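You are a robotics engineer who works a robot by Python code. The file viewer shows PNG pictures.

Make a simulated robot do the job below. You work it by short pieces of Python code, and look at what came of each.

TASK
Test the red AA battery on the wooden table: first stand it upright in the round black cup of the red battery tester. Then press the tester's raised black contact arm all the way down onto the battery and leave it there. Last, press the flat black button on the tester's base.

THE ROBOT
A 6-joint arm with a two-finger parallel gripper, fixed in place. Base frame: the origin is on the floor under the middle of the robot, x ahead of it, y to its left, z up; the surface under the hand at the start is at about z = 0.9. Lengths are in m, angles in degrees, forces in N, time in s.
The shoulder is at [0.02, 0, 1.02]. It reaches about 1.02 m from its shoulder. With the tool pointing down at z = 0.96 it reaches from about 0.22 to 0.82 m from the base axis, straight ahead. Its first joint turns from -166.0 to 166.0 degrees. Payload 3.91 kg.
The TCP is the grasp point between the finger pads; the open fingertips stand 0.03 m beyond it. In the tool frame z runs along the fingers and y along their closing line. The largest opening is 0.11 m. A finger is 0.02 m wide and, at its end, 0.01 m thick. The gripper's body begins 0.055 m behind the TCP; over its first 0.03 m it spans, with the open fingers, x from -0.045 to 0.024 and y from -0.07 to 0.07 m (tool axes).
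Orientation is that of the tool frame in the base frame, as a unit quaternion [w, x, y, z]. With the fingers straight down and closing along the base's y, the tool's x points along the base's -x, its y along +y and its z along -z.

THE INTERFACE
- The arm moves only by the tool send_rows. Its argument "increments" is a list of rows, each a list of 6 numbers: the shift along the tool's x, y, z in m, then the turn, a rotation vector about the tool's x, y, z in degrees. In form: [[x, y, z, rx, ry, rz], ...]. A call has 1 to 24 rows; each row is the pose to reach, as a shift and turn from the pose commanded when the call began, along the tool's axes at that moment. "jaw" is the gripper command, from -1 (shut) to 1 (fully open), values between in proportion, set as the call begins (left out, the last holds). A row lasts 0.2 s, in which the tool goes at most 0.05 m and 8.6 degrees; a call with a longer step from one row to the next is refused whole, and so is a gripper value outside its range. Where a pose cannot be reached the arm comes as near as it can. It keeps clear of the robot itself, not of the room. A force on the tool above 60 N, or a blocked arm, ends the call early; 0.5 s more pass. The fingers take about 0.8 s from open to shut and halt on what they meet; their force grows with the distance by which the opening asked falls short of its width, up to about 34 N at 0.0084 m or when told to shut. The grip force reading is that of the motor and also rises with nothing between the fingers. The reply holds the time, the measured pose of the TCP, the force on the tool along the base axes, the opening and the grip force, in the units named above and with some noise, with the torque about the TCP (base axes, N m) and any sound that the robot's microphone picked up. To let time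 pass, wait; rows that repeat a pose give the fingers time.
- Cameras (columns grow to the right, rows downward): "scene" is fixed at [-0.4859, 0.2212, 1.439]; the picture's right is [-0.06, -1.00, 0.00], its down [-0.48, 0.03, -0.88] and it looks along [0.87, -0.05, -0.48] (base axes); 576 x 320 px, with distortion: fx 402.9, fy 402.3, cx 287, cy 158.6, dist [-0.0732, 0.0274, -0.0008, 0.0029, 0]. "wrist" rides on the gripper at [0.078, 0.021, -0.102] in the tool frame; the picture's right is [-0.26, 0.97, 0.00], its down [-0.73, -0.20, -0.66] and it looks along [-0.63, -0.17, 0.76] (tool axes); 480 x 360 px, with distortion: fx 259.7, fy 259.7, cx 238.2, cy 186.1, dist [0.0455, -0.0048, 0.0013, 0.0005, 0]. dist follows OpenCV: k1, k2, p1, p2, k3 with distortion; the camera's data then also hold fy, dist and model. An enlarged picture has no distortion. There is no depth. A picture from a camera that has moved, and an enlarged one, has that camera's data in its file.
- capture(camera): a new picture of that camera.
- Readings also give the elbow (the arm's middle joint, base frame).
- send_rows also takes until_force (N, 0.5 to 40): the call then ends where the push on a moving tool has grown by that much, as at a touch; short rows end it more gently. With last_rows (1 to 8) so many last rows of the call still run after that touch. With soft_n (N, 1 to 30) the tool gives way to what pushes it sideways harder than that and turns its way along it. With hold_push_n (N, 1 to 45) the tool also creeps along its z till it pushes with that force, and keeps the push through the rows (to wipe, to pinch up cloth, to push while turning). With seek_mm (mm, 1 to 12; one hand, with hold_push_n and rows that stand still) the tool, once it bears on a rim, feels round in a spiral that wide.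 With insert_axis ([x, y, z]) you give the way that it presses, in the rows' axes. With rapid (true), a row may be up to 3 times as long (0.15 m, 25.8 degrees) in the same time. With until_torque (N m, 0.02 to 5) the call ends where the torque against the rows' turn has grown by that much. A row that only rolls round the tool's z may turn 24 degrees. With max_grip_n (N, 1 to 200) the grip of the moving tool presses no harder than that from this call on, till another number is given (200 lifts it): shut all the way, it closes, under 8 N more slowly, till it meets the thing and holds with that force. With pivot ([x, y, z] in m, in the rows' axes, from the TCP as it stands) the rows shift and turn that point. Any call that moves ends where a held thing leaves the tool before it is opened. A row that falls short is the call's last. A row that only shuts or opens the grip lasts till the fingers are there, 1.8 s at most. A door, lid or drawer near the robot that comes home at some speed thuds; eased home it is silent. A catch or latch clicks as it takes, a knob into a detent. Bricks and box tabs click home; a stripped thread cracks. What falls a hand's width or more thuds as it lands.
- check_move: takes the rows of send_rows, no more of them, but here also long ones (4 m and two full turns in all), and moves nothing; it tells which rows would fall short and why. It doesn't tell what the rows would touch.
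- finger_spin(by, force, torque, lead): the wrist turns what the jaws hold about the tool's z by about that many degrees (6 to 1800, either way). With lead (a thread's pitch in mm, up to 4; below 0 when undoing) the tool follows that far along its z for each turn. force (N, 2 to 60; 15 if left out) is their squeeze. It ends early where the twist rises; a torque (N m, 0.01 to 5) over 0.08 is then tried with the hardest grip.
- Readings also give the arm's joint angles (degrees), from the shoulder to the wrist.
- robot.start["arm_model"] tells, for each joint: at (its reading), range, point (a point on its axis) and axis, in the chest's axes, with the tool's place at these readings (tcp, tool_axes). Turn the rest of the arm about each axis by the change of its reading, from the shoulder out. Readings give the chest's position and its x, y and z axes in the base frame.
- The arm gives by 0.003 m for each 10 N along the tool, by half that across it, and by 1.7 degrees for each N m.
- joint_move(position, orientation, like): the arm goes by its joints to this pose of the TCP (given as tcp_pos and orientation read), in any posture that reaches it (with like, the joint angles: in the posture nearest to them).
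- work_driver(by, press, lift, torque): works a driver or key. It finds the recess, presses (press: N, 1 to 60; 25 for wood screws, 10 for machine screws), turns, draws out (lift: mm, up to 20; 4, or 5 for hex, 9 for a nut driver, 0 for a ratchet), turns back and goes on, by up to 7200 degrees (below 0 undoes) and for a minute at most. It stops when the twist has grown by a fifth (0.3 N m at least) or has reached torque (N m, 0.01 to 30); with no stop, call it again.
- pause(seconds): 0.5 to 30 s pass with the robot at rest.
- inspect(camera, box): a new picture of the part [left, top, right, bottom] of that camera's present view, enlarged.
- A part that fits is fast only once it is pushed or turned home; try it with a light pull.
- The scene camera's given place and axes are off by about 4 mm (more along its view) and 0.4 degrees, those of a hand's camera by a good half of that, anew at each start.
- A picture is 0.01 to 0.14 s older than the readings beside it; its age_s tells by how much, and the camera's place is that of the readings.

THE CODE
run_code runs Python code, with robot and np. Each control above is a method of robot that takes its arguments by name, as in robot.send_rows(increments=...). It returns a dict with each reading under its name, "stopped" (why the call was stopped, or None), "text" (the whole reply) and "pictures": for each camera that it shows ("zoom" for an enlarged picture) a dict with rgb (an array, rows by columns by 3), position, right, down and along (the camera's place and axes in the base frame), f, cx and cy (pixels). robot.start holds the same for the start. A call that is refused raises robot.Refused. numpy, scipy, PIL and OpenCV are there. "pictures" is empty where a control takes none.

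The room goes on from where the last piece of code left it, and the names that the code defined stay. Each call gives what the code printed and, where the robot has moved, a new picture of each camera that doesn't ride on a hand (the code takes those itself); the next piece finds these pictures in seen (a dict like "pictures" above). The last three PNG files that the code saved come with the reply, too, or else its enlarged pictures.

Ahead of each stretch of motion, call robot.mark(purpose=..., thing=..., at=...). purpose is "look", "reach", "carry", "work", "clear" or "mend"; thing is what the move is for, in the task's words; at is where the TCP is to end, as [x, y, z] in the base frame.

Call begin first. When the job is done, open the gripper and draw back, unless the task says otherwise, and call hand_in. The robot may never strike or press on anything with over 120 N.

Request:
begin()

```text
The code runs in /workdir/runs/start0.
time: 0.0
tcp_pos: [0.2212, 0.2947, 1.2025]
orientation: [0.002, 0.0, 1.0, 0.0]
ft_force: [-0.1, 0.5, -0.4]
wrist_torque: [-0.05, 0.02, 0.0]
grip_width: 0.11
grip_force: 0.1
joint angles: [-55.6, -1.9, 0.0, 92.0, 0.0, 89.8, 55.7]
elbow: [-0.0033, -0.0374, 1.4367]
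chest position: [0.0012, -0.0011, 1.02]
chest axes: [[1.0, 0.0, 0.0], [0.0, 1.0, 0.0], [0.0, 0.0, 1.0]]
at 0 s; pictures: scene
```

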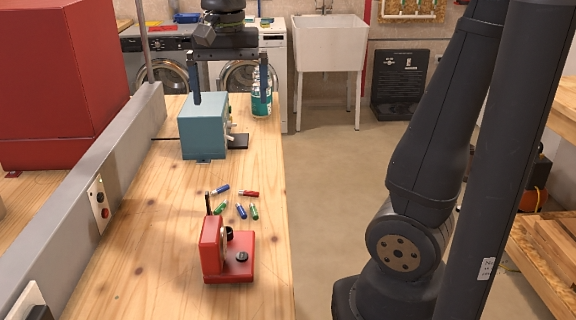

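```python
print(robot.start.keys())
print(robot.start['text'])
print(robot.start['arm_model'])
for k,v in robot.start['pictures'].items():
    print(k,{a:b for a,b in v.items() if a!='rgb'})
from PIL import Image
def sv(p,name,s=1):
    im=Image.fromarray(p['rgb'])
    if s!=1: im=im.resize((int(im.width*s),int(im.height*s)),Image.LANCZOS)
    im.save(name)
r=robot.inspect(camera='scene',box=[180,170,290,290]); z1=r['pictures']['zoom']; sv(z1,'z1.png')
print({a:b for a,b in z1.items() if a!='rgb'}, z1['rgb'].shape)
r=robot.capture(camera='wrist'); w0=r['pictures']['wrist']; sv(w0,'w0.png',2)
print({a:b for a,b in w0.items() if a!='rgb'})
r=robot.capture(camera='scene'); s0=r['pictures']['scene']; sv(s0,'s0.png',2)
```

```text
dict_keys(['stopped', 'text', 'time', 'tcp_pos', 'orientation', 'ft_force', 'wrist_torque', 'grip_width', 'grip_force', 'joint angles', 'elbow', 'chest position', 'chest axes', 'pictures', 'arm_model'])
time: 0.0
tcp_pos: [0.2212, 0.2947, 1.2025]
orientation: [0.002, 0.0, 1.0, 0.0]
ft_force: [-0.1, 0.5, -0.4]
wrist_torque: [-0.05, 0.02, 0.0]
grip_width: 0.11
grip_force: 0.1
joint angles: [-55.6, -1.9, 0.0, 92.0, 0.0, 89.8, 55.7]
elbow: [-0.0033, -0.0374, 1.4367]
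chest position: [0.0012, -0.0011, 1.02]
chest axes: [[1.0, 0.0, 0.0], [0.0, 1.0, 0.0], [0.0, 0.0, 1.0]]
{'at': [-55.65, -1.86, 0.0, 91.97, -0.04, 89.81, 55.68], 'range': [[-164.0, 164.0], [-84.0, 118.0], [0.0, 0.0], [2.0, 152.0], [-164.0, 164.0], [-115.0, 115.0], [-172.0, 172.0]], 'point': [[0.02, 0.0, -0.17], [0.02, 0.0, 0.0], [0.0177, -0.0034, 0.1259], [-0.0046, -0.036, 0.4188], [0.0676, 0.0696, 0.3885], [0.2211, 0.2942, 0.388], [0.2212, 0.2942, 0.318]], 'axis': [[0.0, 0.0, -1.0], [-0.8256, 0.5643, 0.0], [0.0, 0.0, 0.0], [-0.8256, 0.5643, 0.0], [0.5643, 0.8256, -0.002], [-0.8256, 0.5643, -0.0006], [0.0013, 0.0008, -1.0]], 'slides': [False, False, False, False, False, False, False], 'tcp': [0.2214, 0.2943, 0.183], 'tool_axes': [[-1.0, 0.0006, -0.0013], [0.0006, 1.0, 0.0008], [0.0013, 0.0008, -1.0]]}
scene {'position': array([-0.4859,  0.2212,  1.439 ]), 'right': array([-0.0571, -0.9984,  0.    ]), 'down': array([-0.4819,  0.0276, -0.8758]), 'along': array([ 0.8744, -0.05  , -0.4827]), 'f': 402.9, 'cx': 287.0, 'cy': 158.6, 'fy': 402.3, 'dist': array([-0.0732,  0.0274, -0.0008,  0.0029,  0.    ]), 'model': 'radial', 'age_s': 0.114}
wrist {'position': array([0.1437, 0.316 , 1.3047]), 'right': array([0.2593, 0.9657, 0.0021]), 'down': array([ 0.7279, -0.1969,  0.6568]), 'along': array([ 0.6347, -0.1689, -0.754 ]), 'f': 259.7, 'cx': 238.2, 'cy': 186.1, 'fy': 259.7, 'dist': array([ 0.0455, -0.0048,  0.0013,  0.0005,  0.    ]), 'model': 'radial', 'age_s': 0.11}
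{'position': array([-0.4859,  0.2212,  1.439 ]), 'right': array([-0.0571, -0.9984,  0.    ]), 'down': array([-0.4819,  0.0276, -0.8758]), 'along': array([ 0.8744, -0.05  , -0.4827]), 'f': 1054.9, 'cx': 426.4, 'cy': -29.9, 'age_s': 0.114} (320, 576, 3)
{'position': array([0.1437, 0.316 , 1.3047]), 'right': array([0.2593, 0.9657, 0.0021]), 'down': array([ 0.7279, -0.1969,  0.6568]), 'along': array([ 0.6347, -0.1689, -0.754 ]), 'f': 259.7, 'cx': 238.2, 'cy': 186.1, 'fy': 259.7, 'dist': array([ 0.0455, -0.0048,  0.0013,  0.0005,  0.    ]), 'model': 'radial', 'age_s': 0.11}
at 0 s; pictures: z1.png, w0.png, s0.png
```

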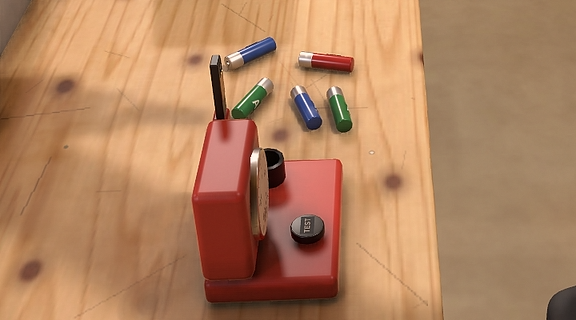

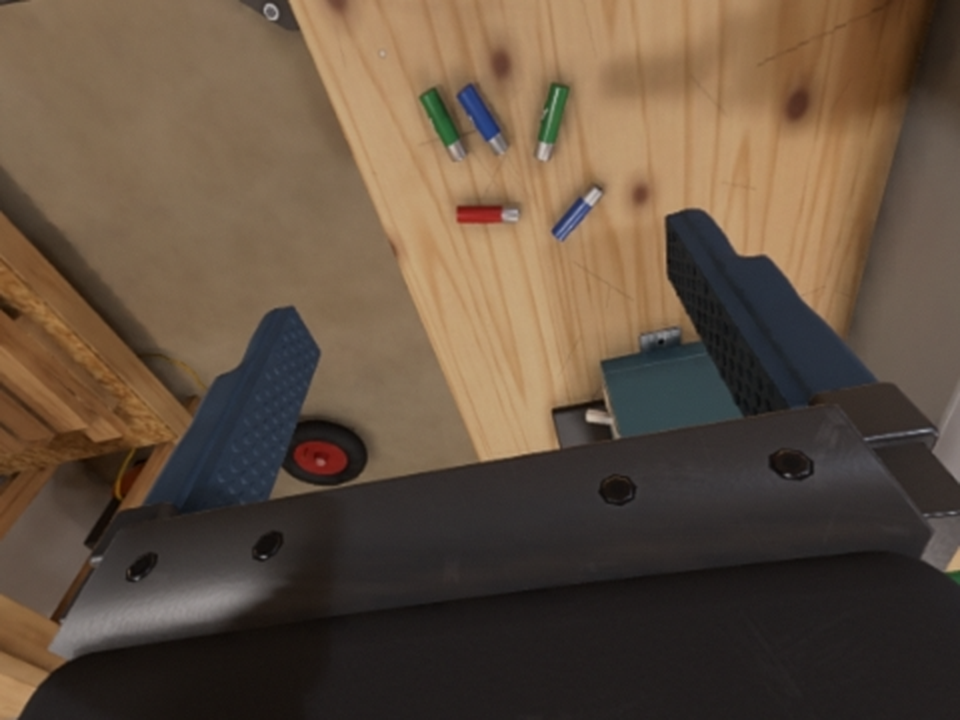

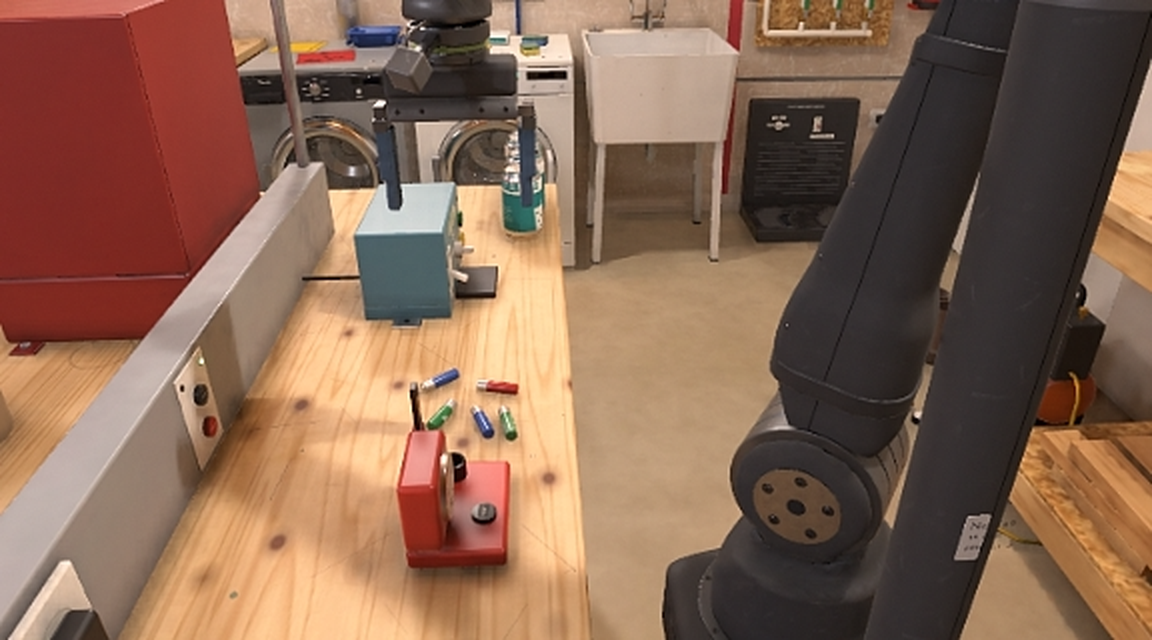

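```python
def insp(cam,box,name,s=1.5):
    r=robot.inspect(camera=cam,box=box); z=r['pictures']['zoom']; sv(z,name,s); print(name,z['rgb'].shape,z['f'],z['cx'],z['cy']); return z
z2=insp('scene',[180,185,276,239],'z2.png',2)
z3=insp('scene',[175,215,285,290],'z3.png',2)
z4=insp('wrist',[195,30,315,130],'z4.png',2)
```

```text
z2.png (320, 576, 3) 2350.2 635.4 -154.4
z3.png (320, 576, 3) 1671.3 528.5 -234.7
z4.png (358, 480, 3) 947.4 179.3 562.0
at 0 s; pictures: z2.png, z3.png, z4.png
```

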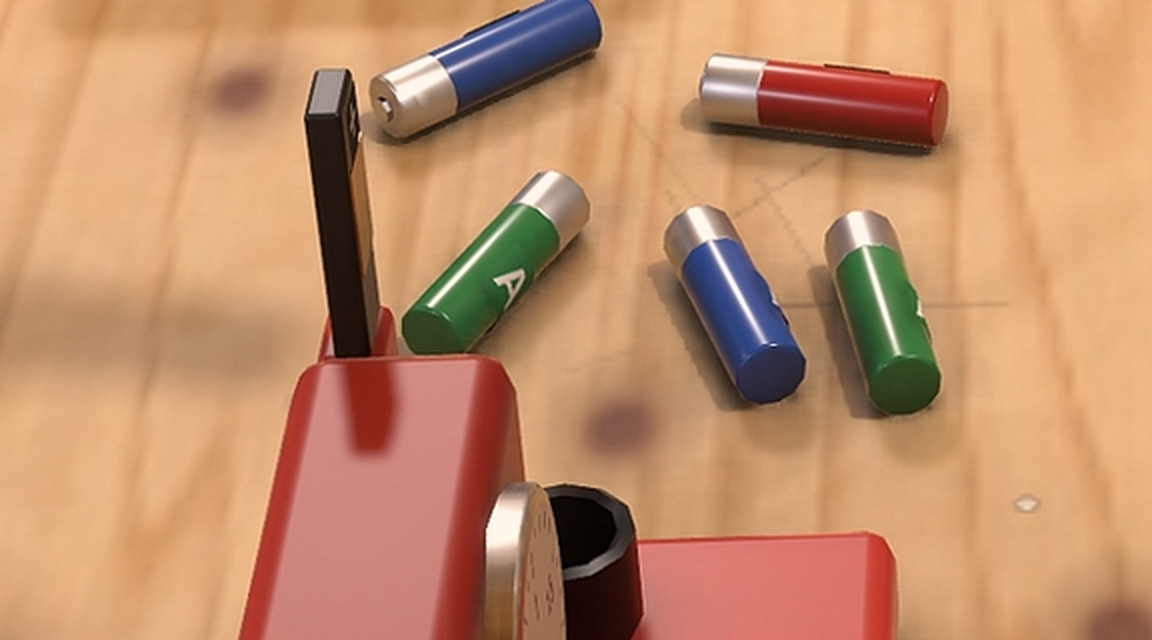

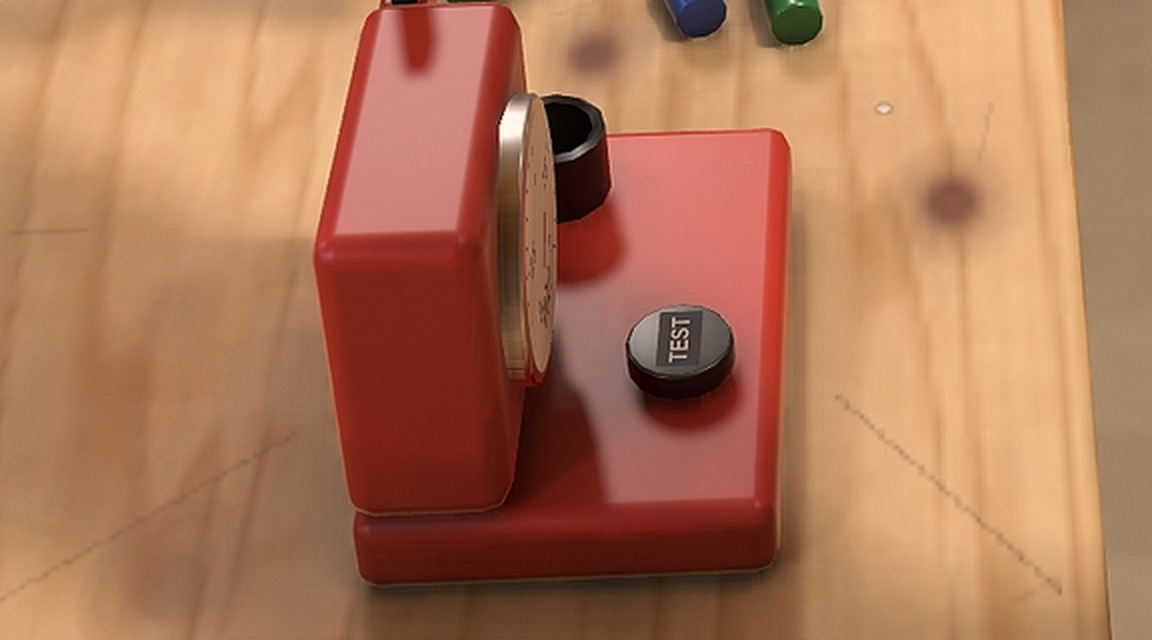

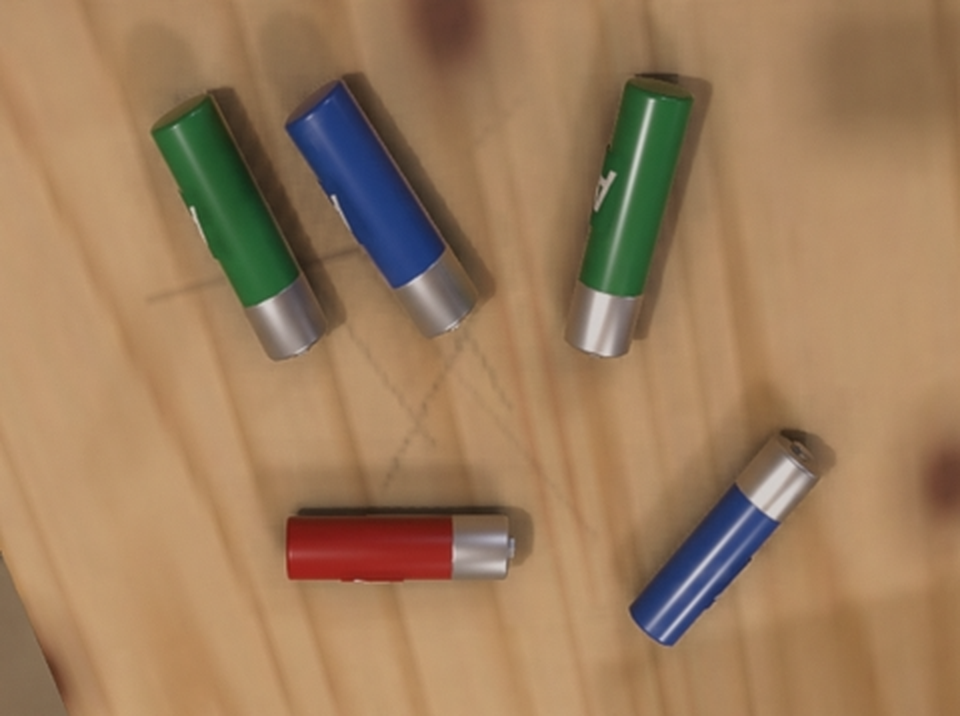

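```python
import cv2
from scipy.spatial.transform import Rotation as Rot
np.set_printoptions(precision=4,suppress=True)
def ray(p,u,v,s=1):
    # u,v in picture scaled by s
    u=(u+.5)/s-.5; v=(v+.5)/s-.5
    fy=p.get('fy',p['f'])
    if 'dist' in p:
        K=np.array([[p['f'],0,p['cx']],[0,fy,p['cy']],[0,0,1]])
        x,y=cv2.undistortPoints(np.array([[[u,v]]],float),K,np.array(p['dist'],float))[0,0]
    else: x=(u-p['cx'])/p['f']; y=(v-p['cy'])/fy
    d=np.array(p['right'])*x+np.array(p['down'])*y+np.array(p['along'])
    return np.array(p['position']),d/np.linalg.norm(d)
def onz(p,u,v,z,s=1):
    o,d=ray(p,u,v,s); return o+d*(z-o[2])/d[2]
def tri(rays):
    A=np.zeros((3,3));b=np.zeros(3)
    for o,d in rays:
        M=np.eye(3)-np.outer(d,d);A+=M;b+=M@o
    X=np.linalg.solve(A,b)
    return X,[round(float(np.linalg.norm(np.cross(X-o,d))),4) for o,d in rays]
def proj(p,X,s=1):
    X=np.atleast_2d(X)-np.array(p['position'])
    c=np.stack([X@np.array(p['right']),X@np.array(p['down']),X@np.array(p['along'])],1)
    K=np.array([[p['f'],0,p['cx']],[0,p.get('fy',p['f']),p['cy']],[0,0,1]])
    uv,_=cv2.projectPoints(c,np.zeros(3),np.zeros(3),K,np.array(p.get('dist',np.zeros(5)),float))
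    return (uv[:,0]+.5)*s-.5
for n,a,b in [('knot1',(620,428),(448,12)),('knot2',(240,88),(946,478)),('red neg',(938,112),(287,548)),('red mid',(762,89),(453,547)),('blue nub',(381,108),(800,450)),('g1 neg',(903,383),(180,112)),('b neg',(770,373),(314,103)),('g2 neg',(431,331),(660,87))]:
    print(n,*tri([ray(z2,*a,2),ray(z4,*b,2)]))
for z in (0.9,0.907):
  print(z,onz(z4,287,548,z,2),onz(z4,508,547,z,2),onz(z4,515,547,z,2))
print('base corners',onz(z3,365,585,.9,2),onz(z3,775,570,.9,2))
for z in (.92,.925):
  print(z,onz(z3,775,505,z,2),onz(z3,785,132,z,2))
```

```text
knot1 [0.2238 0.308  0.893 ] [0.0052, 0.0052]
knot2 [0.3383 0.3932 0.8974] [0.005, 0.005]
red neg [0.3171 0.2486 0.8979] [0.0053, 0.0053]
red mid [0.3255 0.2849 0.8999] [0.0053, 0.0053]
blue nub [0.3221 0.3622 0.9017] [0.0052, 0.0052]
g1 neg [0.2259 0.2543 0.8989] [0.0048, 0.0048]
b neg [0.2311 0.2796 0.8986] [0.005, 0.005]
g2 neg [0.2445 0.3443 0.9021] [0.0051, 0.0051]
0.9 [0.3148 0.2542 0.9   ] [0.3275 0.302  0.9   ] [0.3279 0.3035 0.9   ]
0.907 [0.3119 0.2552 0.907 ] [0.3243 0.3022 0.907 ] [0.3247 0.3037 0.907 ]
base corners [0.0357 0.3388 0.9   ] [0.0349 0.2519 0.9   ]
0.92 [0.0338 0.251  0.92  ] [0.1566 0.2507 0.92  ]
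0.925 [0.0288 0.2508 0.925 ] [0.1504 0.2504 0.925 ]
at 0 s; pictures: none, as the robot has not moved
```

```python
am=robot.start['arm_model']; chest=np.array([0,0,1.02])
from scipy.optimize import least_squares
def fk(q,full=False):
    R=np.eye(3);t=np.zeros(3);pts=[]
    for i in range(7):
        ax=np.array(am['axis'][i]);p=np.array(am['point'][i])
        pts.append(R@p+t+chest)
        if np.linalg.norm(ax)<.5: continue
        Ri=Rot.from_rotvec(ax/np.linalg.norm(ax)*np.radians(q[i]-am['at'][i])).as_matrix()
        t=t+R@(p-Ri@p);R=R@Ri
    P=R@np.array(am['tcp'])+t+chest; RR=R@np.array(am['tool_axes']).T
    return (P,RR,pts) if full else (P,RR)
idx=[0,1,3,4,5,6]
def ik(P,R,q0):
    lo=np.array([am['range'][i][0] for i in idx]);hi=np.array([am['range'][i][1] for i in idx])
    def f(x):
        q=np.zeros(7);q[idx]=x;p,r=fk(q)
        return np.r_[(p-P)*5,Rot.from_matrix(r@R.T).as_rotvec()]
    s=least_squares(f,np.clip(np.array(q0,float)[idx],lo+.01,hi-.01),bounds=(lo,hi))
    q=np.zeros(7);q[idx]=s.x;return q,np.linalg.norm(s.fun)
def Rq(q): return Rot.from_quat([q[1],q[2],q[3],q[0]]).as_matrix()
Z=np.array([0,0,1.])
def unit(v): v=np.array(v,float); return v/np.linalg.norm(v)
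def Rpick(b,th):
    s,c=np.sin(np.radians(th)),np.cos(np.radians(th))
    z=-c*Z-s*b; x=-c*b+s*Z
    return np.stack([x,np.cross(z,x),z],1)
def Rplace(yaw,th):
    h=np.array([-np.sin(np.radians(yaw)),np.cos(np.radians(yaw)),0])
    s,c=np.sin(np.radians(th)),np.cos(np.radians(th))
    z=c*h-s*Z; x=-c*Z-s*h
    return np.stack([x,np.cross(z,x),z],1)
b=unit([.257,.966,0]); q0=am['at']
for th in (30,40,45,50):
    q,e=ik(np.array([.325,.30,.93]),Rpick(b,th),q0);print('pick',th,q.round(0),round(e,4))
    for yaw in (-15,0,15,30,45,60):
        q2,e=ik(np.array([.14,.30,.975])-0.022*np.array([-np.sin(np.radians(yaw)),np.cos(np.radians(yaw)),0]),Rplace(yaw,th),q0);print('   place',yaw,q2.round(0),round(e,4))
z5=insp('scene',[170,0,290,115],'z5.png',2)
# finger geometry from wrist picture
P0=np.array(robot.start['tcp_pos']);R0=Rq(robot.start['orientation'])
for (u,v,y) in [(293,308,-.055),(320,352,-.055),(268,498,-.055),(183,512,-.055),(667,217,.055),(668,274,.055),(744,415,.055),(787,407,.055)]:
    o,d=ray(w0,u,v,2);o=R0.T@(o-P0);d=R0.T@d;print(o+d*(y-o[1])/d[1])
z6=insp('wrist',[60,130,200,270],'z6.png',2)
z7=insp('scene',[186,190,256,250],'z7.png',2)
```

```text
pick 30 [-50.  36.   0.  92. -12.  80. -20.] 0.0
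   place -15 [-57.  -3.   0. 152. -30. -31.  17.] 0.0072
   place 0 [ -40.    2.    0.  148.  110.   45. -148.] 0.0
   place 15 [ -32.    8.    0.  142.   88.   56. -145.] 0.0
   place 30 [ -30.   14.    0.  135.   73.   65. -145.] 0.0
   place 45 [ -31.   19.    0.  127.   62.   72. -146.] 0.0
   place 60 [ -34.   24.    0.  120.   53.   80. -147.] 0.0
pick 40 [-52.  41.   0.  88. -15.  89. -18.] 0.0
   place -15 [ -60.   -8.    0.  148.  127.   14. -138.] 0.0
   place 0 [ -45.   -4.    0.  145.   92.   33. -125.] 0.0
   place 15 [ -37.    2.    0.  140.   77.   47. -129.] 0.0
   place 30 [ -35.    8.    0.  133.   66.   57. -133.] 0.0
   place 45 [ -35.   14.    0.  127.   56.   66. -137.] 0.0
   place 60 [ -37.   19.    0.  120.   48.   73. -141.] 0.0
pick 45 [-52.  43.   0.  86. -16.  94. -18.] 0.0
   place -15 [ -61.   -9.    0.  145.   93.   10. -103.] 0.0
   place 0 [ -48.   -5.    0.  143.   79.   29. -110.] 0.0
   place 15 [ -40.    0.    0.  138.   69.   43. -119.] 0.0
   place 30 [ -37.    6.    0.  133.   60.   54. -126.] 0.0
   place 45 [ -37.   12.    0.  127.   52.   62. -132.] 0.0
   place 60 [ -39.   16.    0.  120.   45.   70. -137.] 0.0
pick 50 [-53.  45.   0.  84. -17.  98. -17.] 0.0
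   place -15 [-62.  -9.   0. 143.  49.  11. -59.] 0.0
   place 0 [-51.  -6.   0. 141.  64.  27. -94.] 0.0
   place 15 [ -43.   -1.    0.  137.   61.   40. -108.] 0.0
   place 30 [ -40.    4.    0.  132.   55.   51. -118.] 0.0
   place 45 [ -40.   10.    0.  126.   48.   59. -126.] 0.0
   place 60 [ -41.   14.    0.  120.   41.   67. -133.] 0.0
z5.png (320, 576, 3) 1093.7 445.9 438.5
[ 0.0063 -0.055   0.0294]
[-0.0115 -0.055   0.0297]
[-0.0122 -0.055  -0.0262]
[ 0.0087 -0.055  -0.0437]
[0.0056 0.055  0.0311]
[-0.0127  0.055   0.0317]
[-0.0135  0.055  -0.0249]
[ 0.0045  0.055  -0.0401]
z6.png (358, 480, 3) 668.3 513.8 144.0
z7.png (320, 576, 3) 2111.2 636.9 -165.0
at 0 s; pictures: z5.png, z6.png, z7.png
```

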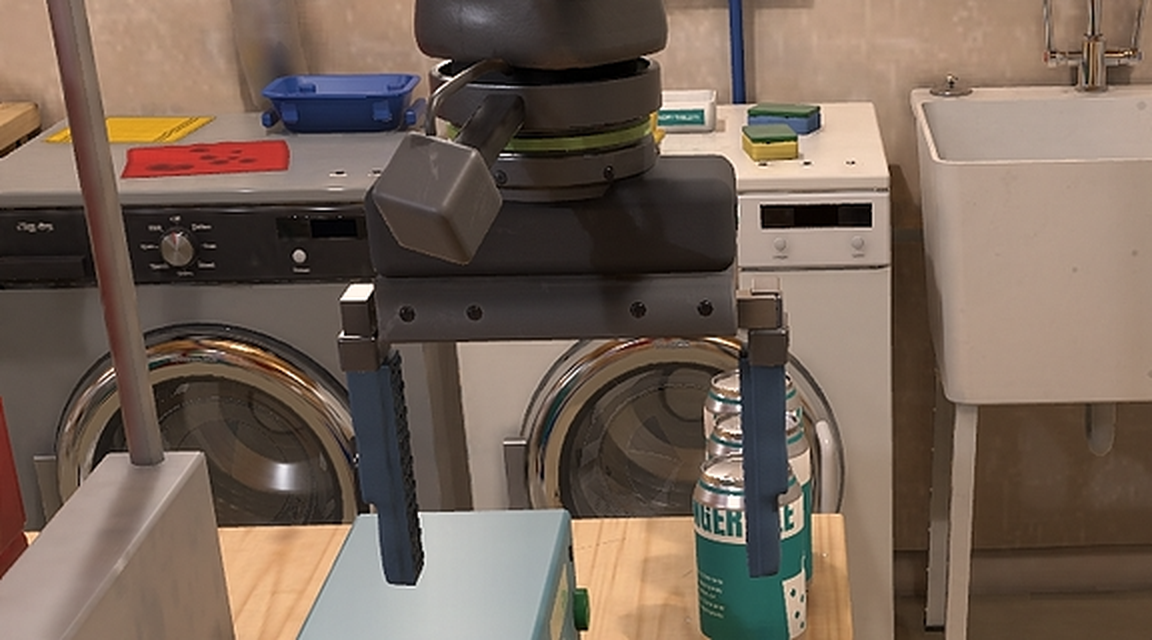

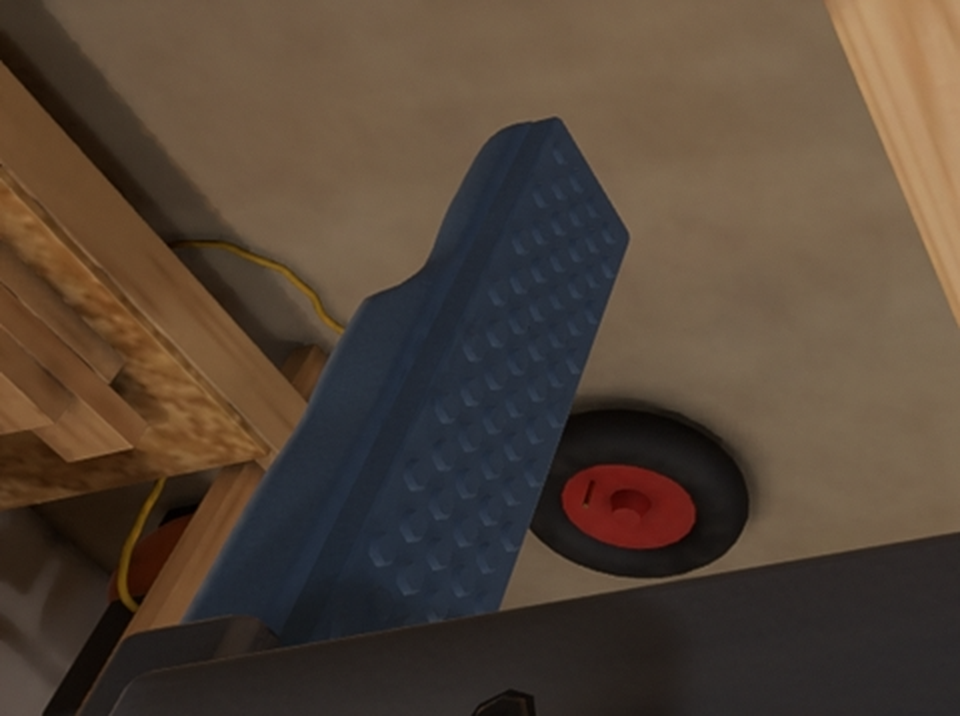

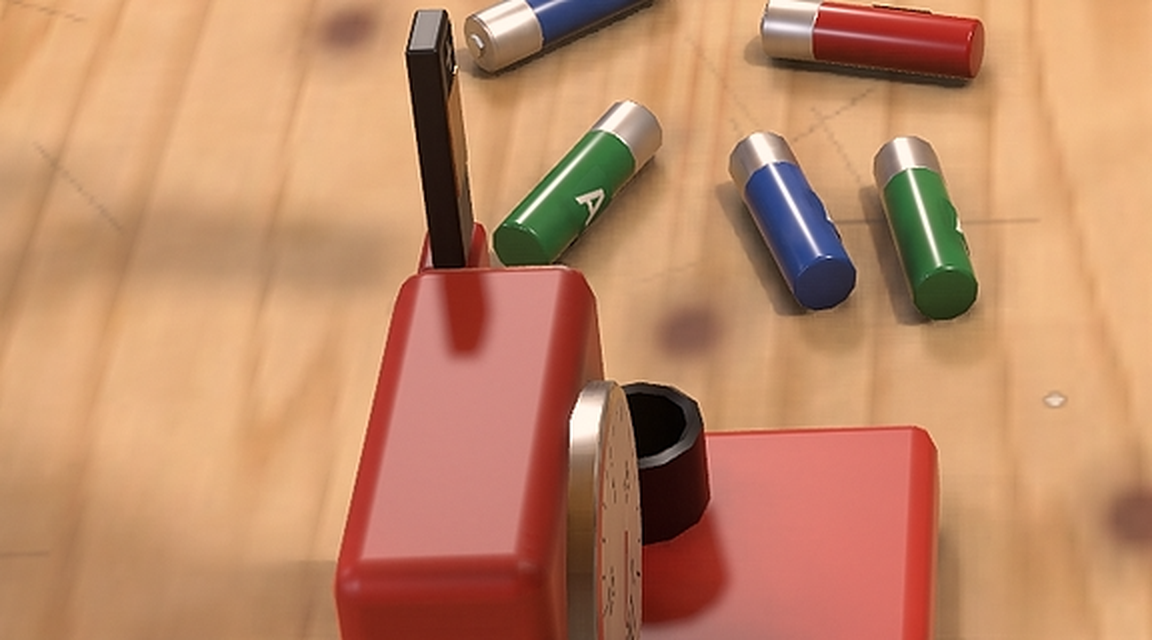

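```python
def ony(p,u,v,y,s=1):
    o,d=ray(p,u,v,s); return o+d*(y-o[1])/d[1]
def onx(p,u,v,x,s=1):
    o,d=ray(p,u,v,s); return o+d*(x-o[0])/d[0]
for uv in [(334,230),(243,405),(125,615)]: print('duct base',onz(s0,*uv,.897,2))
for uv in [(930,10),(850,330)]: print('duct base w',onz(w0,*uv,.897,2))
yd=onz(s0,243,405,.897,2)[1]
for uv in [(324,165),(190,350),(0,610)]: print('duct top',ony(s0,*uv,yd,2))
print('pipe',ony(s0,303,165,yd+.02,2))
print('box',onz(s0,366,319,.897,2),onz(s0,451,317,.897,2)); xb=onz(s0,366,319,.897,2)[0]; print(onx(s0,355,233,xb,2))
print('housing',onx(z3,316,250,.04,2),onx(z3,485,245,.04,2),onx(z3,352,512,.04,2),onx(z3,510,505,.04,2))
for z in (.99,1.0): print(onz(z3,378,8,z,2),onz(z3,510,6,z,2))
for x in (.13,.14):
  print('arm',onx(z7,425,30,x,2),onx(z7,450,260,x,2),'cup',onx(z7,652,425,x,2),onx(z7,657,500,x,2))
print('button',onz(z3,680,342,.925,2))
# wrist size
print(onx(z5,415,20,.22,2),onx(z5,666,20,.22,2),onx(z5,432,100,.22,2),onx(z5,735,160,.22,2))
```

```text
duct base [0.8388 0.5689 0.897 ]
duct base [0.3047 0.568  0.897 ]
duct base [-0.0066  0.5777  0.897 ]
duct base w [0.268  0.5789 0.897 ]
duct base w [0.5272 0.5819 0.897 ]
duct top [0.8333 0.568  1.0174]
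duct top [0.2138 0.568  1.0277]
duct top [-0.1255  0.568   1.0385]
pipe [0.7806 0.588  1.0352]
box [0.5087 0.4565 0.897 ] [0.5078 0.3376 0.897 ]
[0.5087 0.4551 1.027 ]
housing [0.04   0.3403 0.9885] [0.04   0.3066 0.9882] [0.04   0.3404 0.9169] [0.04   0.3072 0.917 ]
[0.118  0.3371 0.99  ] [0.117  0.3081 0.99  ]
[0.1045 0.3346 1.    ] [0.1036 0.3061 1.    ]
arm [0.13   0.3329 1.0328] [0.13   0.3332 0.9836] cup [0.13   0.3001 0.9449] [0.13   0.3004 0.9273]
arm [0.14   0.3347 1.0262] [0.14   0.335  0.9763] cup [0.14   0.3014 0.9368] [0.14   0.3017 0.919 ]
button [0.079  0.2726 0.925 ]
[0.22   0.3242 1.3475] [0.22   0.2492 1.347 ] [0.22   0.3215 1.3246] [0.22   0.2299 1.3059]
at 0 s; pictures: none, as the robot has not moved
```

```python
cmd={'P':P0.copy(),'R':R0.copy()}
def st(r):
    print('t',r['time'],'stop',r['stopped'],'P',r['tcp_pos'],'F',r['ft_force'],'T',r['wrist_torque'],'w',r['grip_width'],r['grip_force'],'q',r['joint angles'])
    for l in r['text'].split('\n'):
        if l.split(':')[0] not in ('time','tcp_pos','orientation','ft_force','wrist_torque','grip_width','grip_force','joint angles','elbow','chest position','chest axes'): print('  >',l)
def torows(poses):
    return [list(map(float,np.r_[cmd['R'].T@(P-cmd['P']),np.degrees(Rot.from_matrix(cmd['R'].T@R).as_rotvec())])) for P,R in poses]
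def send(poses,**kw):
    r=robot.send_rows(increments=torows(poses),**kw)
    if r['stopped'] is None: cmd['P'],cmd['R']=poses[-1][0].copy(),poses[-1][1].copy()
    else: cmd['P'],cmd['R']=np.array(r['tcp_pos']),Rq(r['orientation'])
    st(r); print('  err',np.array(r['tcp_pos'])-poses[-1][0],np.degrees(Rot.from_matrix(Rq(r['orientation'])@poses[-1][1].T).as_rotvec()).round(2))
    return r
def slerp(Ra,Rb,s): return Ra@Rot.from_rotvec(s*Rot.from_matrix(Ra.T@Rb).as_rotvec()).as_matrix()
def ease(t): return 0.4*t+0.6*(3*t*t-2*t**3)
def line(P,R=None,n=None,v=.035,w=7.5):
    Pa,Ra=cmd['P'],cmd['R']; R=Ra if R is None else R; P=np.array(P,float)
    if n is None: n=int(np.ceil(1.3*max(np.linalg.norm(P-Pa)/v,np.degrees(Rot.from_matrix(Ra.T@R).magnitude())/w,1)))
    return [(Pa+(P-Pa)*ease(i/n),slerp(Ra,R,ease(i/n))) for i in range(1,n+1)]
def jaw(w): return -1+2*w/.11
neg=np.array([.3135,.2545,.904])
Rg=Rpick(b,45); Pg=neg+.054*b; Pg[2]=.927
Ppre=Pg+np.array([0,0,.12])
ps=line(Ppre,Rg); print(len(ps),robot.check_move(increments=torows(ps))['text'])
robot.mark(purpose='reach',thing='red AA battery',at=list(map(float,Ppre)))
r=send(ps,jaw=jaw(.038))
r=robot.capture(camera='wrist'); w1=r['pictures']['wrist']; sv(w1,'w1.png',2); r1=r
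```

```text
15 every row is in reach
t 3.5 stop None P [0.3268, 0.3057, 1.0484] F [0.7, 0.2, -0.1] T [-0.01, 0.04, -0.01] w 0.0383 0.0 q [-52.2, 34.3, 0.0, 80.0, -16.5, 107.8, -21.9]
  > joints allow a turn about the tool's z of: [190.0, -150.0]
  err [-0.0006 -0.001   0.0014] [ 0.    0.38 -0.12]
at 4 s; pictures: scene, w1.png
```

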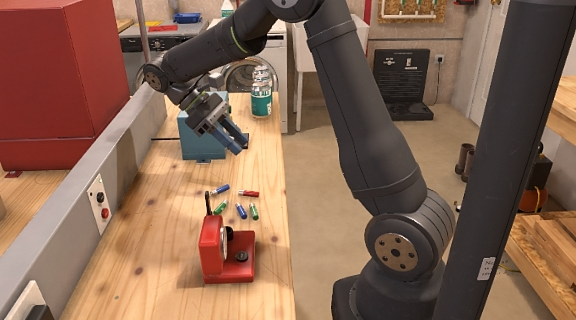

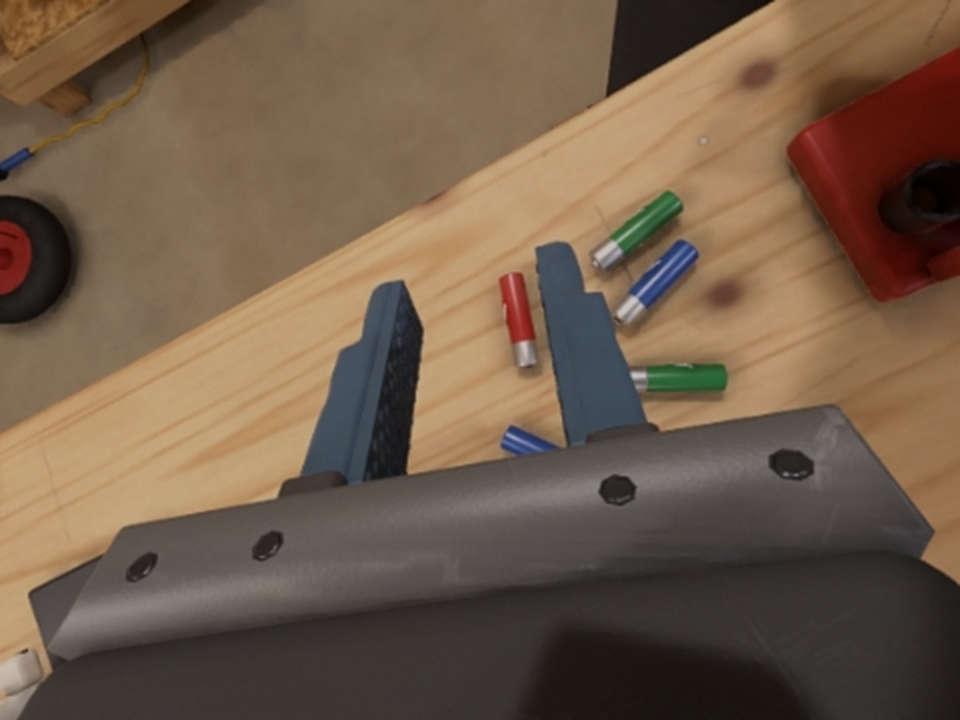

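```python
a1=insp('wrist',[235,85,385,205],'a1.png',2)
a2=insp('wrist',[360,15,480,160],'a2.png',2)
a3=insp('scene',[180,85,290,165],'a3.png',2)
for p in (w1,a1,a2): print(p['position'],p['along'])
```

```text
a1.png (358, 480, 3) 779.4 27.7 301.7
a2.png (358, 480, 3) 657.5 -140.9 422.9
a3.png (320, 576, 3) 1595.6 496.1 294.3
[0.3126 0.3279 1.1742] [ 0.1357 -0.1241 -0.9829]
[0.3126 0.3279 1.1742] [ 0.1357 -0.1241 -0.9829]
[0.3126 0.3279 1.1742] [ 0.1357 -0.1241 -0.9829]
at 4 s; pictures: a1.png, a2.png, a3.png
```

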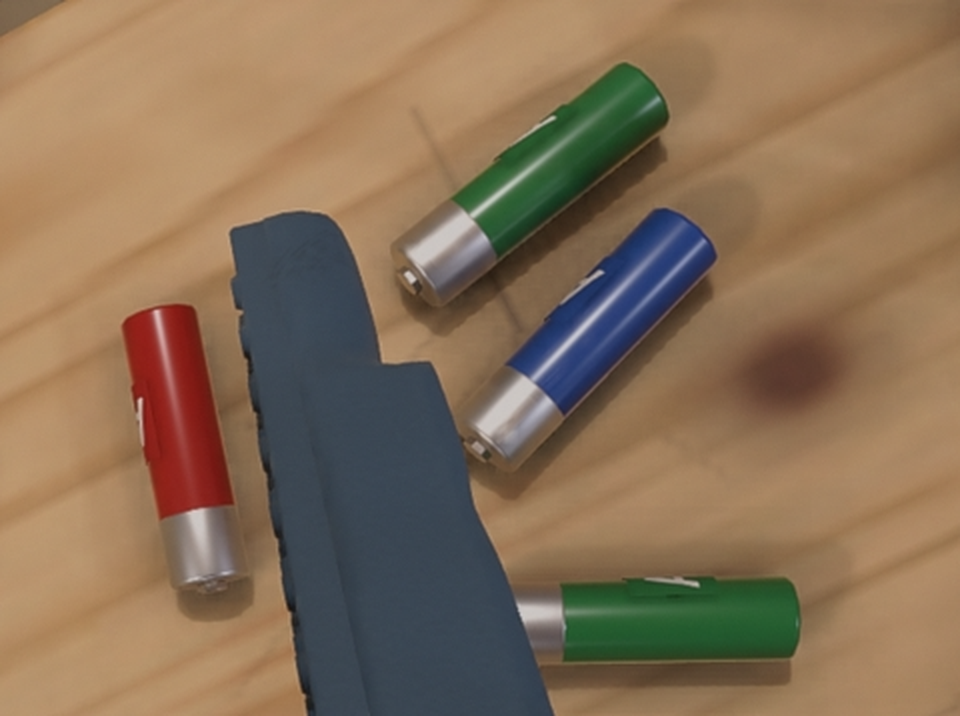

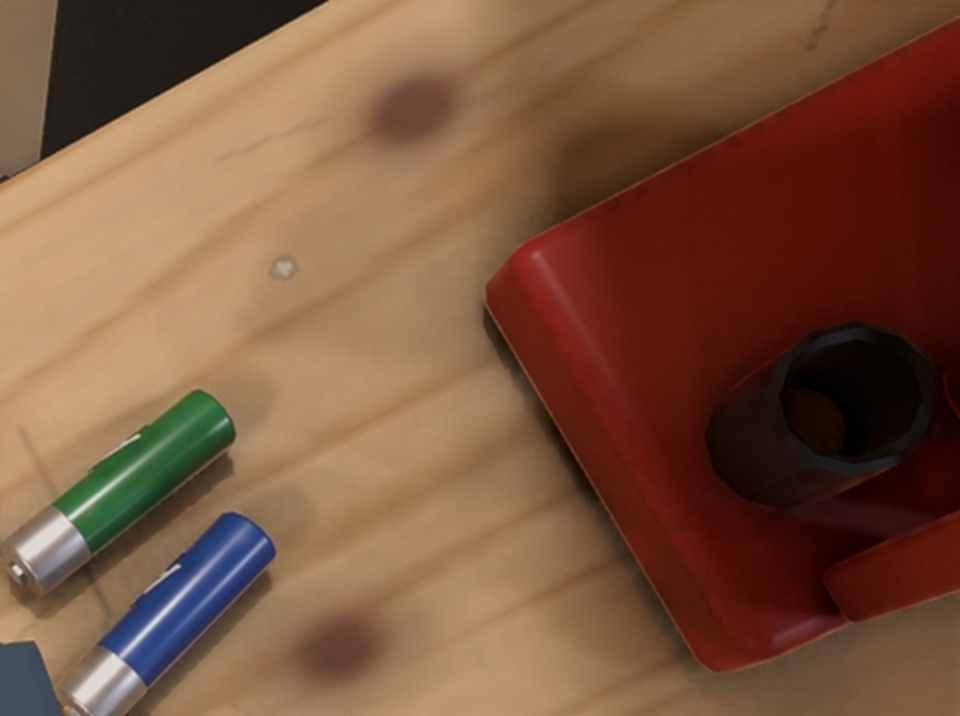

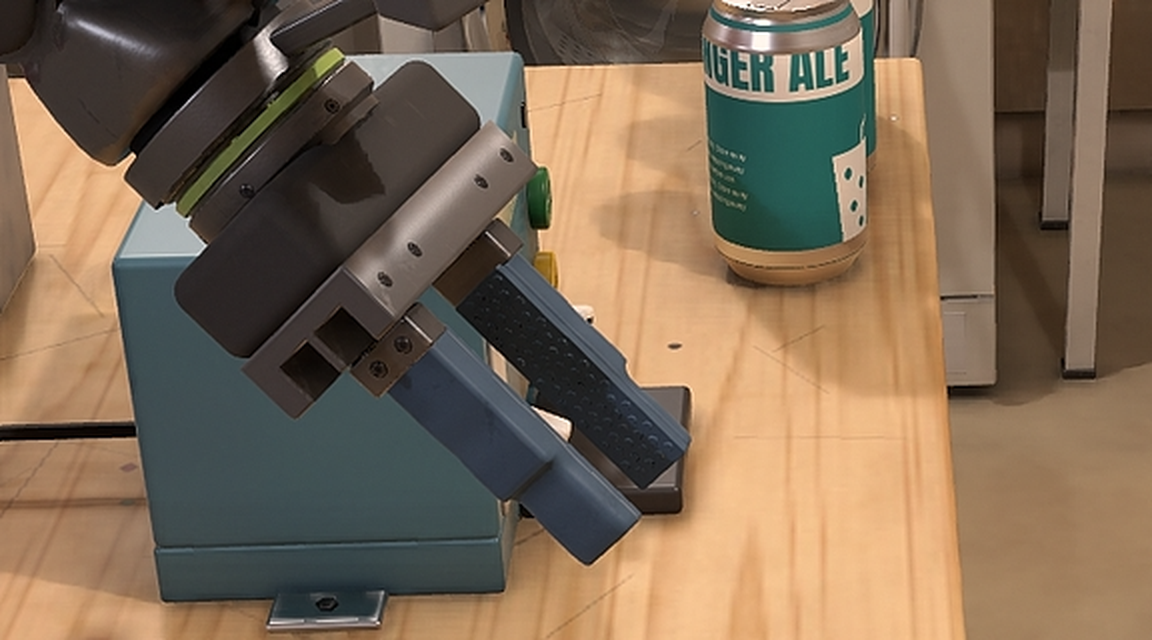

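```python
P1=np.array(r1['tcp_pos']);R1=Rq(r1['orientation'])
cam_t=np.array([0.078,0.021,-0.102])
Cw=R0.T@np.stack([w0['right'],w0['down'],w0['along']],1); cam_t=R0.T@(w0['position']-P0); print(cam_t)
def isscene(p): return p['position'][0]<-.4
def corr(p,x):
    q=dict(p); d=x[:6] if isscene(p) else x[6:12]
    C=np.stack([p['right'],p['down'],p['along']],1)
    q['position']=p['position']+C@d[:3]; C2=C@Rot.from_rotvec(d[3:]).as_matrix()
    q['right'],q['down'],q['along']=C2.T; return q
def toolpose(p):
    C=np.stack([p['right'],p['down'],p['along']],1);R=C@np.linalg.inv(Cw);return p['position']-R@cam_t,R
obs={'knot1':[(z2,620,428,2),(z4,448,12,2),(a1,793,372,2),(a2,338,650,2)],
'speck':[(z2,1026,503,.6),(w0,382,53,.8),(a2,284,268,.6)],
'knot3':[(z3,951,201,2),(a2,412,107,2)],
'knot2':[(z2,240,88,2),(z4,946,478,2)],
'rneg':[(z2,938,112,.7),(z4,287,548,.7),(a1,159,316,.7)],
'rnub':[(z4,515,547,.7),(a1,212,588,.7)],
'g1neg':[(z2,903,383,.7),(z4,180,112,.7),(a1,644,90,1)],
'bneg':[(z2,770,373,.7),(z4,314,103,.7),(a1,689,233,1)],
'g2neg':[(z2,431,331,.7),(z4,660,87,.7),(a1,790,617,1)],
'b2nub':[(z2,381,108,.7),(z4,800,449,.7)],
'cup':[(z7,652,425,1),(a2,855,398,1)],
'screw':[(a3,326,603,.7),(w0,661,341,1.2)]}
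known=[(a3,691,440,P1+R1@[.009,-.019,.03],1),(a3,642,488,P1+R1@[-.009,-.019,.03],1),(z5,417,585,P0+R0@[.009,.055,.03],1),(z5,751,575,P0+R0@[.009,-.055,.03],1)]
def kw_(p,u,v,t,s=.6):
    P,R=toolpose(p);known.append((p,u,v,P+R@np.array(t),s))
kw_(z6,557,117,[.009,-.055,.03]);kw_(z6,630,238,[-.009,-.055,.03]);kw_(w0,667,217,[.009,.055,.03]);kw_(w0,668,274,[-.009,.055,.03])
kw_(a1,231,229,[.009,.019,.03]);kw_(w1,403,281,[.009,-.019,.03]);kw_(w1,423,330,[-.009,-.019,.03])
ontable=['knot1','speck','knot3','knot2']; onaxis=['rneg','rnub','g1neg','bneg','g2neg','b2nub']
def BA():
    global X,cal,zt
    names=list(obs)
    x0=np.r_[np.zeros(12),.897,np.concatenate([tri([ray(p,u,v,2) for p,u,v,s in obs[n]])[0] for n in names])]
    def e(p,u,v,Xp,x):
        q=corr(p,x);o,d=ray(q,u,v,2);w=(Xp-o)-d*((Xp-o)@d);return np.array([w@q['right'],w@q['down']])*1000
    def f(x):
        r=[x[:3]/.004,x[3:6]/np.radians(.4),x[6:9]/.0025,x[9:12]/np.radians(.25)]
        for i,n in enumerate(names):
            Xp=x[13+3*i:16+3*i]
            for p,u,v,s in obs[n]: r.append(e(p,u,v,Xp,x)/s)
            if n in ontable: r.append([(Xp[2]-x[12])/.0002])
            if n in onaxis: r.append([(Xp[2]-x[12]-.007)/.0003])
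        for p,u,v,Xp,s in known: r.append(e(p,u,v,Xp,x)/s)
        return np.concatenate(r)
    s=least_squares(f,x0,x_scale=.001);x=s.x;cal=x[:12];zt=x[12]
    sd=np.sqrt(np.diag(np.linalg.inv(s.jac.T@s.jac)))
    print('cal',x[:3],np.degrees(x[3:6]),x[6:9],np.degrees(x[9:12]),'table',zt,sd[12],'rms',np.sqrt(np.mean(s.fun**2)))
    X={}
    for i,n in enumerate(names):
        X[n]=x[13+3*i:16+3*i];print(n,X[n],sd[13+3*i:16+3*i],[e(p,u,v,X[n],x).round(1).tolist() for p,u,v,s_ in obs[n]])
    print([e(p,u,v,Xp,x).round(1).tolist() for p,u,v,Xp,s_ in known])
BA()
d=X['rnub']-X['rneg'];print(np.linalg.norm(d),unit(d))
```

```text
Traceback (most recent call last):
  File "code8", line 1, in <module>
    P1=np.array(r1['tcp_pos']);R1=Rq(r1['orientation'])
                ~~^^^^^^^^^^^
KeyError: 'tcp_pos'
at 4 s; pictures: none, as the robot has not moved
```

```python
Cw=R0.T@np.stack([w0['right'],w0['down'],w0['along']],1); cam_t=R0.T@(w0['position']-P0); print(cam_t)
def isscene(p): return p['position'][0]<-.4
def corr(p,x):
    q=dict(p); d=x[:6] if isscene(p) else x[6:12]
    C=np.stack([p['right'],p['down'],p['along']],1)
    q['position']=p['position']+C@d[:3]; C2=C@Rot.from_rotvec(d[3:]).as_matrix()
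    q['right'],q['down'],q['along']=C2.T; return q
def toolpose(p):
    C=np.stack([p['right'],p['down'],p['along']],1);R=C@np.linalg.inv(Cw);return p['position']-R@cam_t,R
P1,R1=toolpose(w1);print(P1)
obs={'knot1':[(z2,620,428,2),(z4,448,12,2),(a1,793,372,2),(a2,338,650,2)],
'speck':[(z2,1026,503,.6),(w0,382,53,.8),(a2,284,268,.6)],
'knot3':[(z3,951,201,2),(a2,412,107,2)],
'knot2':[(z2,240,88,2),(z4,946,478,2)],
'rneg':[(z2,938,112,.7),(z4,287,548,.7),(a1,159,316,.7)],
'rnub':[(z4,515,547,.7),(a1,212,588,.7)],
'g1neg':[(z2,903,383,.7),(z4,180,112,.7),(a1,644,90,1)],
'bneg':[(z2,770,373,.7),(z4,314,103,.7),(a1,689,233,1)],
'g2neg':[(z2,431,331,.7),(z4,660,87,.7),(a1,790,617,1)],
'b2nub':[(z2,381,108,.7),(z4,800,449,.7)],
'cup':[(z7,652,425,1),(a2,855,398,1)],
'screw':[(a3,326,603,.7),(w0,661,341,1.2)]}
known=[(a3,691,440,P1+R1@[.009,-.019,.03],1),(a3,642,488,P1+R1@[-.009,-.019,.03],1),(z5,417,585,P0+R0@[.009,.055,.03],1),(z5,751,575,P0+R0@[.009,-.055,.03],1)]
def kw_(p,u,v,t,s=.6):
    P,R=toolpose(p);known.append((p,u,v,P+R@np.array(t),s))
kw_(z6,557,117,[.009,-.055,.03]);kw_(z6,630,238,[-.009,-.055,.03]);kw_(w0,667,217,[.009,.055,.03]);kw_(w0,668,274,[-.009,.055,.03])
kw_(a1,231,229,[.009,.019,.03]);kw_(w1,403,281,[.009,-.019,.03]);kw_(w1,423,330,[-.009,-.019,.03])
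ontable=['knot1','speck','knot3','knot2']; onaxis=['rneg','rnub','g1neg','bneg','g2neg','b2nub']
def BA():
    global X,cal,zt
    names=list(obs)
    x0=np.r_[np.zeros(12),.897,np.concatenate([tri([ray(p,u,v,2) for p,u,v,s in obs[n]])[0] for n in names])]
    def e(p,u,v,Xp,x):
        q=corr(p,x);o,d=ray(q,u,v,2);w=(Xp-o)-d*((Xp-o)@d);return np.array([w@q['right'],w@q['down']])*1000
    def f(x):
        r=[x[:3]/.004,x[3:6]/np.radians(.4),x[6:9]/.0025,x[9:12]/np.radians(.25)]
        for i,n in enumerate(names):
            Xp=x[13+3*i:16+3*i]
            for p,u,v,s in obs[n]: r.append(e(p,u,v,Xp,x)/s)
            if n in ontable: r.append([(Xp[2]-x[12])/.0002])
            if n in onaxis: r.append([(Xp[2]-x[12]-.007)/.0003])
        for p,u,v,Xp,s in known: r.append(e(p,u,v,Xp,x)/s)
        return np.concatenate(r)
    s=least_squares(f,x0,x_scale=.001);x=s.x;cal=x[:12];zt=x[12]
    sd=np.sqrt(np.diag(np.linalg.inv(s.jac.T@s.jac)))
    print('cal',x[:3],np.degrees(x[3:6]),x[6:9],np.degrees(x[9:12]),'table',zt,sd[12],'rms',np.sqrt(np.mean(s.fun**2)))
    X={}
    for i,n in enumerate(names):
        X[n]=x[13+3*i:16+3*i];print(n,X[n],sd[13+3*i:16+3*i],[e(p,u,v,X[n],x).round(1).tolist() for p,u,v,s_ in obs[n]])
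    print([e(p,u,v,Xp,x).round(1).tolist() for p,u,v,Xp,s_ in known])
BA()
d=X['rnub']-X['rneg'];print(np.linalg.norm(d),unit(d))
```

```text
[ 0.0771  0.0213 -0.1025]
[0.3279 0.3057 1.047 ]
cal [-0.0039 -0.0031  0.0023] [-0.1676 -0.4519 -0.288 ] [ 0.     -0.0024 -0.0018] [-0.1804 -0.1591 -0.0071] table 0.8972799989889644 0.000972098511729405 rms 0.612129678412145
knot1 [0.2204 0.3119 0.8973] [0.0013 0.0011 0.001 ] [[0.2, -0.4], [-0.7, 0.2], [0.1, 0.3], [0.6, 0.4]]
speck [0.1942 0.2365 0.8973] [0.0007 0.0007 0.001 ] [[0.3, 0.1], [0.2, 0.5], [0.3, 0.1]]
knot3 [0.1582 0.2197 0.8973] [0.0022 0.0016 0.001 ] [[0.5, -0.4], [0.5, 0.4]]
knot2 [0.3366 0.3982 0.8973] [0.0021 0.0016 0.001 ] [[0.6, 0.2], [0.6, -0.0]]
rneg [0.3112 0.2542 0.9043] [0.0006 0.0006 0.001 ] [[-0.0, -0.1], [0.1, -0.1], [-0.0, -0.1]]
rnub [0.324  0.3024 0.9043] [0.0007 0.0006 0.001 ] [[-0.6, -0.0], [0.1, 0.6]]
g1neg [0.2219 0.2592 0.9043] [0.0007 0.0007 0.001 ] [[0.2, -0.1], [-0.2, 0.0], [0.4, 0.7]]
bneg [0.2267 0.2842 0.9042] [0.0007 0.0007 0.001 ] [[0.0, -0.4], [-0.4, -0.3], [0.2, 0.7]]
g2neg [0.2416 0.3485 0.9043] [0.0008 0.0007 0.001 ] [[0.2, 0.2], [-0.1, 0.0], [0.1, 0.8]]
b2nub [0.3183 0.3668 0.9043] [0.001  0.0007 0.001 ] [[0.3, -0.3], [0.3, -0.3]]
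cup [0.144  0.312  0.9344] [0.0014 0.0009 0.0015] [[-0.9, 0.1], [-0.6, -0.7]]
screw [0.4888 0.4085 0.9016] [0.004  0.0012 0.0031] [[0.1, 0.0], [0.2, -0.0]]
[[-2.4, 3.0], [0.1, -0.7], [0.9, -1.5], [-0.6, -0.1], [-0.1, 0.3], [-0.5, -0.5], [-0.0, -0.2], [0.2, -0.1], [-0.6, 0.4], [0.6, -0.3], [0.6, -0.6]]
0.04987131977988577 [0.2572 0.9664 0.0005]
at 4 s; pictures: none, as the robot has not moved
```

```python
b=unit([d[0],d[1],0]); Rg=Rpick(b,45); Pg=X['rneg']+.054*b; Pg[2]=.9262
robot.mark(purpose='reach',thing='red AA battery',at=list(map(float,Pg)))
r=send(line(Pg+[0,0,.02],Rg))
w2=robot.capture(camera='wrist')['pictures']['wrist']; sv(w2,'w2.png',2)
b1=insp('wrist',[180,70,380,220],'b1.png',2)
b2=insp('scene',[200,160,290,215],'b2.png',2)
print(toolpose(w2)[0],toolpose(b1)[0])
print(proj(corr(b1,cal),[X['rneg'],X['rnub']],2))
```

```text
t 4.8 stop None P [0.3235, 0.307, 0.947] F [-0.3, -0.4, -0.3] T [-0.03, 0.03, -0.01] w 0.0383 0.1 q [-52.4, 41.9, 0.0, 84.3, -15.6, 96.3, -18.2]
  > joints allow a turn about the tool's z of: [190.0, -150.0]
  err [-0.0016  0.0006  0.0008] [ 0.03  0.34 -0.18]
b1.png (358, 480, 3) 624.6 141.6 276.9
b2.png (320, 576, 3) 2321.4 531.7 -7.9
[0.3261 0.306  0.9469] [0.3261 0.306  0.9469]
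[[272.6258 165.19  ]
 [338.7818 507.0715]]
at 5 s; pictures: scene, w2.png, b1.png, b2.png
```

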